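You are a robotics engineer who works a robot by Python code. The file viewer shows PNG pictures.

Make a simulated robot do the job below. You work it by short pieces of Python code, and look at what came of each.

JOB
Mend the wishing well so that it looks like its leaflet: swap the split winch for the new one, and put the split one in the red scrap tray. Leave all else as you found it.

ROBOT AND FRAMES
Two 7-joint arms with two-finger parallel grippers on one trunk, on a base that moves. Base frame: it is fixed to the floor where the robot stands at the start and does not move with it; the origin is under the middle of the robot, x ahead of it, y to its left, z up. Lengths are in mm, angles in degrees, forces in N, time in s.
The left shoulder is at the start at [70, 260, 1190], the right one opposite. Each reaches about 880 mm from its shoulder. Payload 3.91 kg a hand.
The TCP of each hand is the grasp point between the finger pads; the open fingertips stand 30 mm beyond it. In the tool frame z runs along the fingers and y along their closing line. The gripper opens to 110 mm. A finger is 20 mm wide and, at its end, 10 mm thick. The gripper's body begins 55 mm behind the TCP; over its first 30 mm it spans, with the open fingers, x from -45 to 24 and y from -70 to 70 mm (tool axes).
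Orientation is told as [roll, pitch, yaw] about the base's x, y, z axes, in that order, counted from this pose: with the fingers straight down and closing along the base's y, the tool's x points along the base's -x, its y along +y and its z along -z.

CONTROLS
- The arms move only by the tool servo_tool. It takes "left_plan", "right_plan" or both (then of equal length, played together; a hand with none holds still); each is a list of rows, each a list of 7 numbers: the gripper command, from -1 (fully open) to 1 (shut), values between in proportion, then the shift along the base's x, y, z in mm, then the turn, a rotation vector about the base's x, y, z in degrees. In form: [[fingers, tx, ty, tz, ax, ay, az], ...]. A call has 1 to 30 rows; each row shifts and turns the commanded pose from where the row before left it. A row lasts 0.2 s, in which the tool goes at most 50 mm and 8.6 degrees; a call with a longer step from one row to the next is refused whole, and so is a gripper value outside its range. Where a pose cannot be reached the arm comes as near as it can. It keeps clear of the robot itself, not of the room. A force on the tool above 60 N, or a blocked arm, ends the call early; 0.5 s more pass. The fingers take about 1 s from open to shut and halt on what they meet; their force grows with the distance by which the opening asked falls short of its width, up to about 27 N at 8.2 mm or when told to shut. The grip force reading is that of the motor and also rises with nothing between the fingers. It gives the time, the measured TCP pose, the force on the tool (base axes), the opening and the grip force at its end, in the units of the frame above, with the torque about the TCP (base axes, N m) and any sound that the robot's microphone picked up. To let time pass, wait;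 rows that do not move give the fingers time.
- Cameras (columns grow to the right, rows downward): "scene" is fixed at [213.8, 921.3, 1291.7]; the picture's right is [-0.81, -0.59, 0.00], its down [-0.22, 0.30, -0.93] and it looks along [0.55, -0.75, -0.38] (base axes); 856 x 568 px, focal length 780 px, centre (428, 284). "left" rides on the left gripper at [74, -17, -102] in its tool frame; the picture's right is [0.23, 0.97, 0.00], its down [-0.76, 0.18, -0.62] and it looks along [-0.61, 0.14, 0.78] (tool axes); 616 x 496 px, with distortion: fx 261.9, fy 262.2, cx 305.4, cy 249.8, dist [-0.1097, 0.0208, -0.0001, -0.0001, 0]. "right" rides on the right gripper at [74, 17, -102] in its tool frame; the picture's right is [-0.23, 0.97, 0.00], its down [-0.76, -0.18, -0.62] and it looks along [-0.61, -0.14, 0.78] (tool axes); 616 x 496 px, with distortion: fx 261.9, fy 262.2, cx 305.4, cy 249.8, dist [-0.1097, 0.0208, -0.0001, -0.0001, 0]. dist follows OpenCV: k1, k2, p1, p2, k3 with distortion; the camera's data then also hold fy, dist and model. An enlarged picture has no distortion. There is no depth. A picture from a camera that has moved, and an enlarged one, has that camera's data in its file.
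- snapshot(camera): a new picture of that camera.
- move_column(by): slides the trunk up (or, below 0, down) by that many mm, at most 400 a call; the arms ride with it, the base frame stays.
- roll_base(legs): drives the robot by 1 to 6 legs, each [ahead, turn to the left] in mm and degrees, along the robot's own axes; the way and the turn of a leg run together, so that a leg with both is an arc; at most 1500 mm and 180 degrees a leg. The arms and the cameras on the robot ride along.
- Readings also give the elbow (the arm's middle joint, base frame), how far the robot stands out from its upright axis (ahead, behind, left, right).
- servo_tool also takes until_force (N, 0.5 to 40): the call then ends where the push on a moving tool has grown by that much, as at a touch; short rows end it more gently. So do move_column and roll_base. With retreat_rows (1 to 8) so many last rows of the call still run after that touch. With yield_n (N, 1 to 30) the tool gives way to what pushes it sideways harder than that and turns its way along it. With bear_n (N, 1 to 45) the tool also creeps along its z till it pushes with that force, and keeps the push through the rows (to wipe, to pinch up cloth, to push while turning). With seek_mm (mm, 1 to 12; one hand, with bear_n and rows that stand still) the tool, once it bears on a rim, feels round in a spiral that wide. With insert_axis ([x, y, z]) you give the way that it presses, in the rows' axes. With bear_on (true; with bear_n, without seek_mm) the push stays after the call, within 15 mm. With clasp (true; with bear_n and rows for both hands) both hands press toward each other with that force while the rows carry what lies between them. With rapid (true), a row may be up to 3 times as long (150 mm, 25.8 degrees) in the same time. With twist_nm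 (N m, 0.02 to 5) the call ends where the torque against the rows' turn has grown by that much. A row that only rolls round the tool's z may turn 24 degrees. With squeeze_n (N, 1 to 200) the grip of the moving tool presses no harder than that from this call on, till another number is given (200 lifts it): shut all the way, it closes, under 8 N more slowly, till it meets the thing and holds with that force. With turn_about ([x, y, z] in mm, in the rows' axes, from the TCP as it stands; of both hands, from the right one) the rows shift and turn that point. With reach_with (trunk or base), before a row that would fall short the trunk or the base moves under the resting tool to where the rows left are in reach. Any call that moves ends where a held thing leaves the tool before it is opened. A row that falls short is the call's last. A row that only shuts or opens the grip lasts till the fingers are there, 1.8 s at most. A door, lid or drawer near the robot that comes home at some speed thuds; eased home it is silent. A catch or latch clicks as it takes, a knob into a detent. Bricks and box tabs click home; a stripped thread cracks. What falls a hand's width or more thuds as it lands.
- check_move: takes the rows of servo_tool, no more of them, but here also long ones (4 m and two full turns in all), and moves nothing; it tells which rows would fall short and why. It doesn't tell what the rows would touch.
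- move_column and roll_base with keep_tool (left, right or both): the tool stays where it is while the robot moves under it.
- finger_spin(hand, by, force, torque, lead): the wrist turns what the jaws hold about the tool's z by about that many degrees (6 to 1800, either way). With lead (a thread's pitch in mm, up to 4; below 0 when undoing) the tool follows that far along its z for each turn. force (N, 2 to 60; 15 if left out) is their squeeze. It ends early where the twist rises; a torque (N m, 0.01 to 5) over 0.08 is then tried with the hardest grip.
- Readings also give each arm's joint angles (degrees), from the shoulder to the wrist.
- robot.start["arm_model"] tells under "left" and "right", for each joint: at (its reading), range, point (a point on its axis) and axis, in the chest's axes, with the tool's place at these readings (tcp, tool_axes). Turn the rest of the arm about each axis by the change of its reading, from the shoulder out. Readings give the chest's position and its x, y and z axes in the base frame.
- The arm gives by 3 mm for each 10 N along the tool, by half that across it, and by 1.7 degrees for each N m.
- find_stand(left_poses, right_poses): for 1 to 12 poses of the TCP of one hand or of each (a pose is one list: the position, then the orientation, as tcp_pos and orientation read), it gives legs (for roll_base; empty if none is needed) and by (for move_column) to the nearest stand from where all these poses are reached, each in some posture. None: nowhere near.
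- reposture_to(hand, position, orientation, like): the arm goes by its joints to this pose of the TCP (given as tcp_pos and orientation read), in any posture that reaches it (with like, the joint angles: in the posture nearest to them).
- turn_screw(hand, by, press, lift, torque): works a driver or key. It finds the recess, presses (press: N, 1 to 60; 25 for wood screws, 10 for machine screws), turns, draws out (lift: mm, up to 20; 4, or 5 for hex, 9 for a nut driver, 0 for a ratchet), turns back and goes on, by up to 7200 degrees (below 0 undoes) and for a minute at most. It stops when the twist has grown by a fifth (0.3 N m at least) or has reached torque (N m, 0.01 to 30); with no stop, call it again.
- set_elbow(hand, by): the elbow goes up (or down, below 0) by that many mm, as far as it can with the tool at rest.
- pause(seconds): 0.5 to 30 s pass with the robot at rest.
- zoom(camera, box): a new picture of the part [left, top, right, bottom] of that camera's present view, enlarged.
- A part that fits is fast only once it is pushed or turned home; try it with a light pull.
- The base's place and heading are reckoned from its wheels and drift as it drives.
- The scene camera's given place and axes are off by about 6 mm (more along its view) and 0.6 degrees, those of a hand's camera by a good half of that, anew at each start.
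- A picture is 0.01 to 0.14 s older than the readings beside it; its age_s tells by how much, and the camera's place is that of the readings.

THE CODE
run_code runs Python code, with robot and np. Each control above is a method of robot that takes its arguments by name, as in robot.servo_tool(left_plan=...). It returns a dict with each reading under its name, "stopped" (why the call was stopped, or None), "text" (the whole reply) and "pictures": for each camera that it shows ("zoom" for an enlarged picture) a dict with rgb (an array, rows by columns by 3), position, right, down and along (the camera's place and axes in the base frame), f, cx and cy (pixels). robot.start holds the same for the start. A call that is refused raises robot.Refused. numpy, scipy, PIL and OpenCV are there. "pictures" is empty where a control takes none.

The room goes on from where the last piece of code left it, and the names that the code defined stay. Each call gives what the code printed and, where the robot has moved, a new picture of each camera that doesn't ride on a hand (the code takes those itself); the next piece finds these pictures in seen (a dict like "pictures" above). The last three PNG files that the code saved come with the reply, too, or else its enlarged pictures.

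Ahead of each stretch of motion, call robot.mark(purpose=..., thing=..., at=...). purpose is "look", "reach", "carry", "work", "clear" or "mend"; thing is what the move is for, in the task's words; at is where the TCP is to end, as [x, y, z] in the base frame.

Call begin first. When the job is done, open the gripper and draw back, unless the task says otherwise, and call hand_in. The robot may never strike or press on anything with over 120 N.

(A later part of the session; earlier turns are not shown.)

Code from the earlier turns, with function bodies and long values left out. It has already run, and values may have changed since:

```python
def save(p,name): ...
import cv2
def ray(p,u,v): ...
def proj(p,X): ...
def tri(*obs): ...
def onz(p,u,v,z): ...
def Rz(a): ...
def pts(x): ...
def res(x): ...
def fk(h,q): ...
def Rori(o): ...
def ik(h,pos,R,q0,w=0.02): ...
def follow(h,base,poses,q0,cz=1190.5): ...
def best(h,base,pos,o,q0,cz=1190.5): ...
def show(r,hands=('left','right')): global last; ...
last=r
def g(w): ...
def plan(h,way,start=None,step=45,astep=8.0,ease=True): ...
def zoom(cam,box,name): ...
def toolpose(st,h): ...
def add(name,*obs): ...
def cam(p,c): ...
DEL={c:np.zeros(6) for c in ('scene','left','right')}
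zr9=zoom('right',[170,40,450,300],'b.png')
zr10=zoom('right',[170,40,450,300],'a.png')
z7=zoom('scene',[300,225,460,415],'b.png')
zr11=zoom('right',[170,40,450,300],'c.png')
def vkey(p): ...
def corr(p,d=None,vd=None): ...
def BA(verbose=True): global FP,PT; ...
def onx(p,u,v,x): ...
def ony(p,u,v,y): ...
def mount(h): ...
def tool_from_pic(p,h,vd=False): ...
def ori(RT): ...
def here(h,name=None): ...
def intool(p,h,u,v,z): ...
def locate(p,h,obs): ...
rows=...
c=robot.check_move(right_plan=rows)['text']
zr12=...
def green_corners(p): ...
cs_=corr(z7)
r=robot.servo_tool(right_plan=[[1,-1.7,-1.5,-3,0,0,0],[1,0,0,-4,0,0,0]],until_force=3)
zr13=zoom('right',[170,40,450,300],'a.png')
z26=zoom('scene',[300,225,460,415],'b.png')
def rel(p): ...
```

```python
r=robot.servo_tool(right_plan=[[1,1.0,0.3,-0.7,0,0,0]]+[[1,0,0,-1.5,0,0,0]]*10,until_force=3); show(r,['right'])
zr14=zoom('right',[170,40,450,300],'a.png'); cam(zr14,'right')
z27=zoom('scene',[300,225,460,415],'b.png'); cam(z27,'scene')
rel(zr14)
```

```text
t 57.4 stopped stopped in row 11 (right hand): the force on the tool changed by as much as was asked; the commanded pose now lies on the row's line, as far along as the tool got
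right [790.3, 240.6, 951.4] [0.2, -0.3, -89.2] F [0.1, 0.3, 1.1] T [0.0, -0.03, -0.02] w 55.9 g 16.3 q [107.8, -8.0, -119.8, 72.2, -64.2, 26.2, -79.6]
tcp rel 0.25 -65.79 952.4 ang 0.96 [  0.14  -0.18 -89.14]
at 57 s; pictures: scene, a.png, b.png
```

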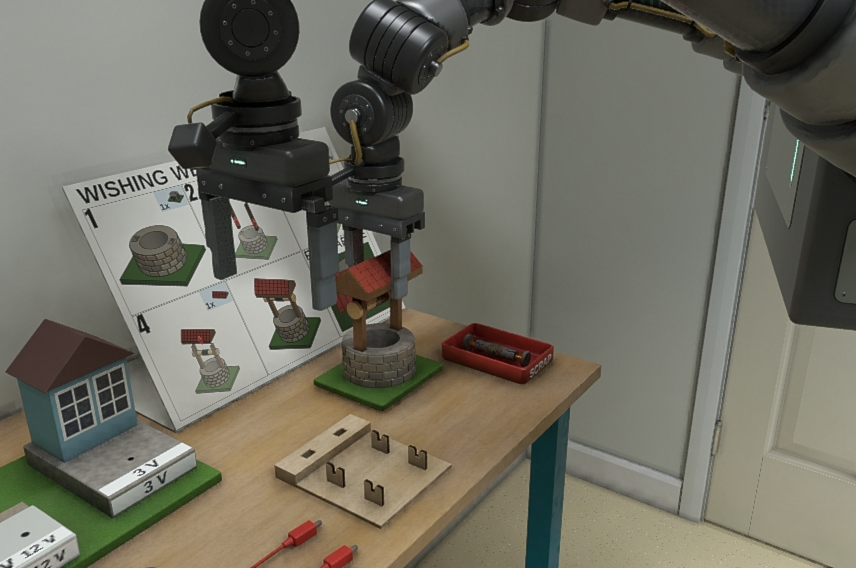

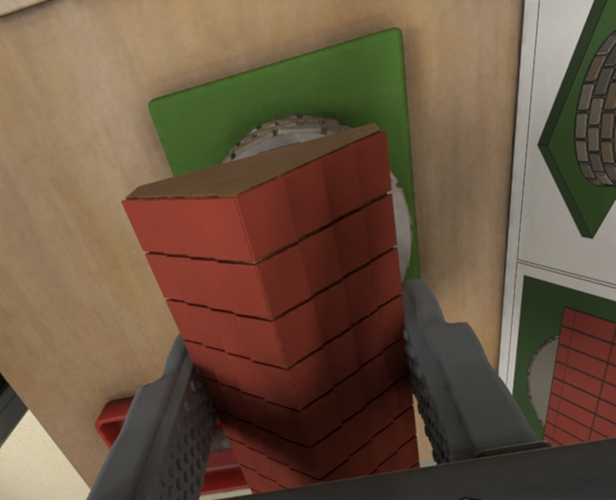

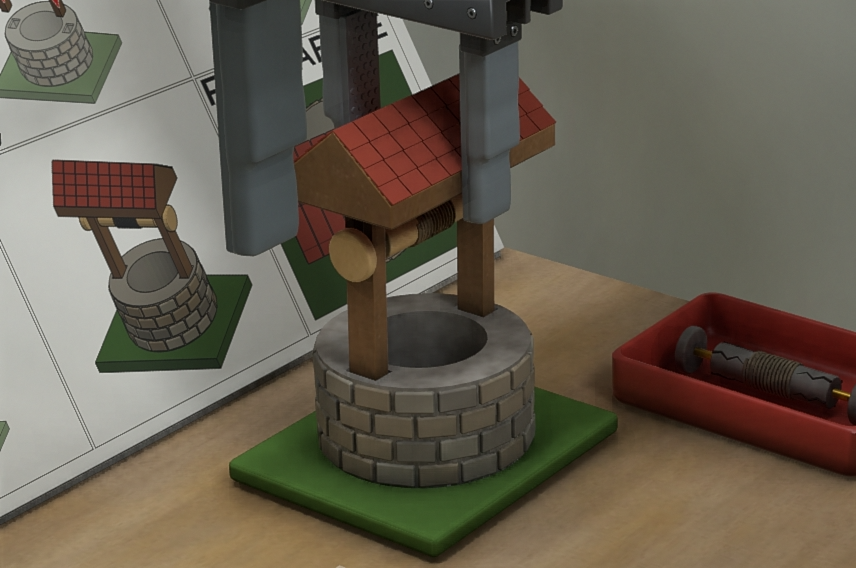

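```python
robot.mark(purpose='clear',thing='wishing well roof',at=[700,100,1080])
rows=[[g(80),0,0,0,0,0,0],[g(80),0,0,4,0,0,0]]
p0=np.array(last['right_tcp_pos'])+[0,0,4]
rows+=plan('right',[((790.3,240.6,1015),(0.2,-0.3,-89.2),g(80),22),((770,205,1050),(0,0,-89.2),-1,30),((700,100,1080),(0,0,-89.2),-1,45)],start=(p0,(0.2,-0.3,-89.2)))
c=robot.check_move(right_plan=rows)['text']; print(len(rows),c)
if 'every row' in c:
    r=robot.servo_tool(right_plan=rows); show(r)
    z28=zoom('scene',[290,230,460,420],'a.png')
    z29=zoom('scene',[260,290,580,540],'b.png')
    zl24=zoom('left',[230,100,400,320],'c.png')
```

```text
10 every row is in reach
t 60.1 stopped None
left [698.4, 491.3, 1061.2] [0.0, 0.0, -89.0] F [0.9, -0.4, -0.2] T [0.02, 0.05, 0.01] w 109.5 g 0.0 q [124.3, 28.3, -124.9, 93.0, -71.3, 28.9, 41.6]
right [701.6, 100.1, 1080.5] [0.6, 0.1, -89.2] F [0.1, 0.8, 0.8] T [0.0, 0.04, 0.02] w 109.6 g 0.1 q [126.4, 14.4, -106.7, 116.9, -67.6, 27.7, -58.3]
at 60 s; pictures: scene, a.png, b.png, c.png
```

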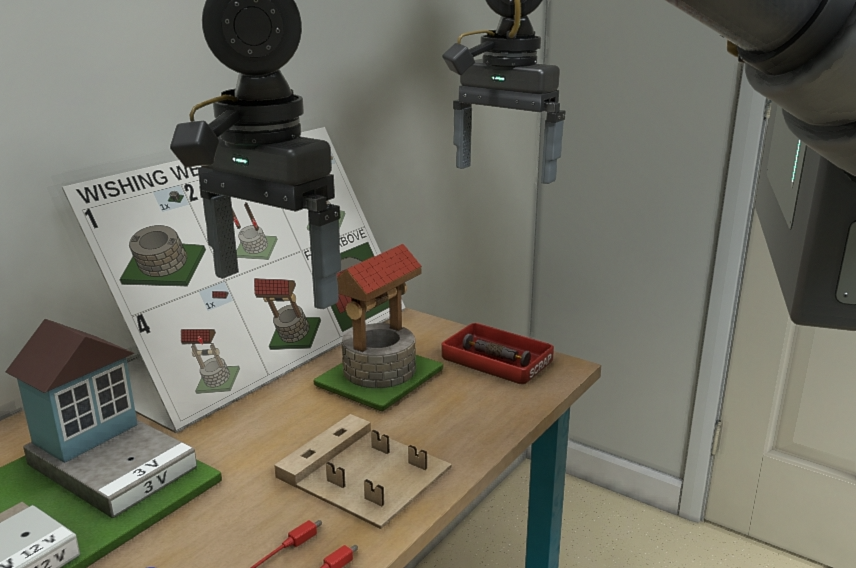

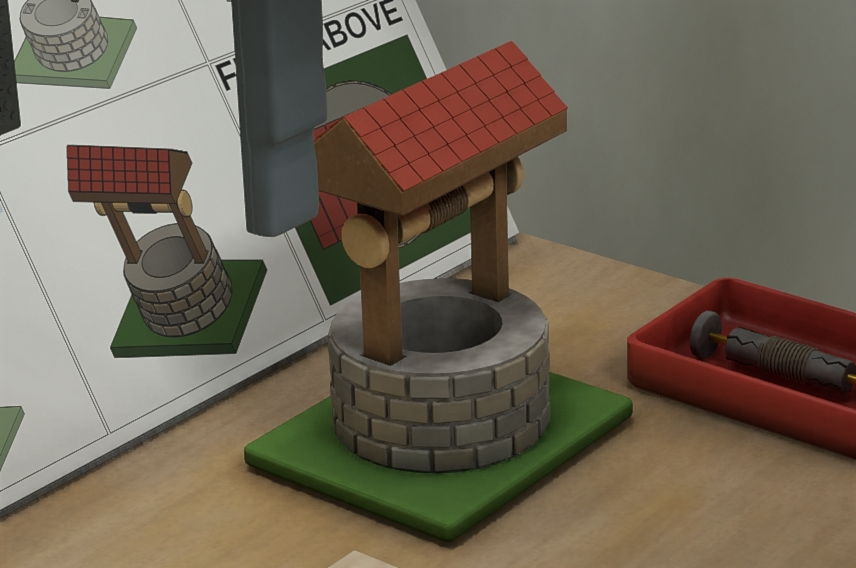

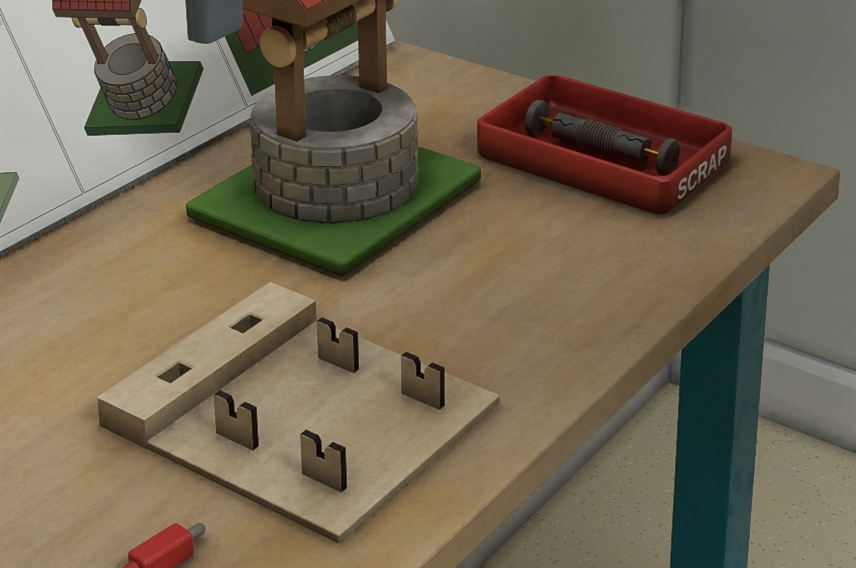

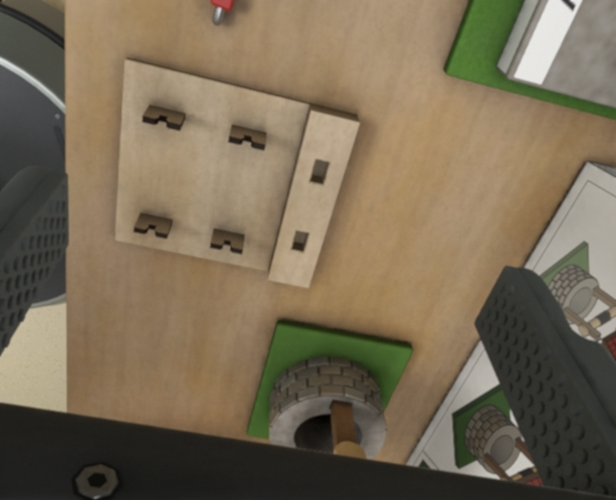

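Request:
hand_in()

```text
Handed in.
```

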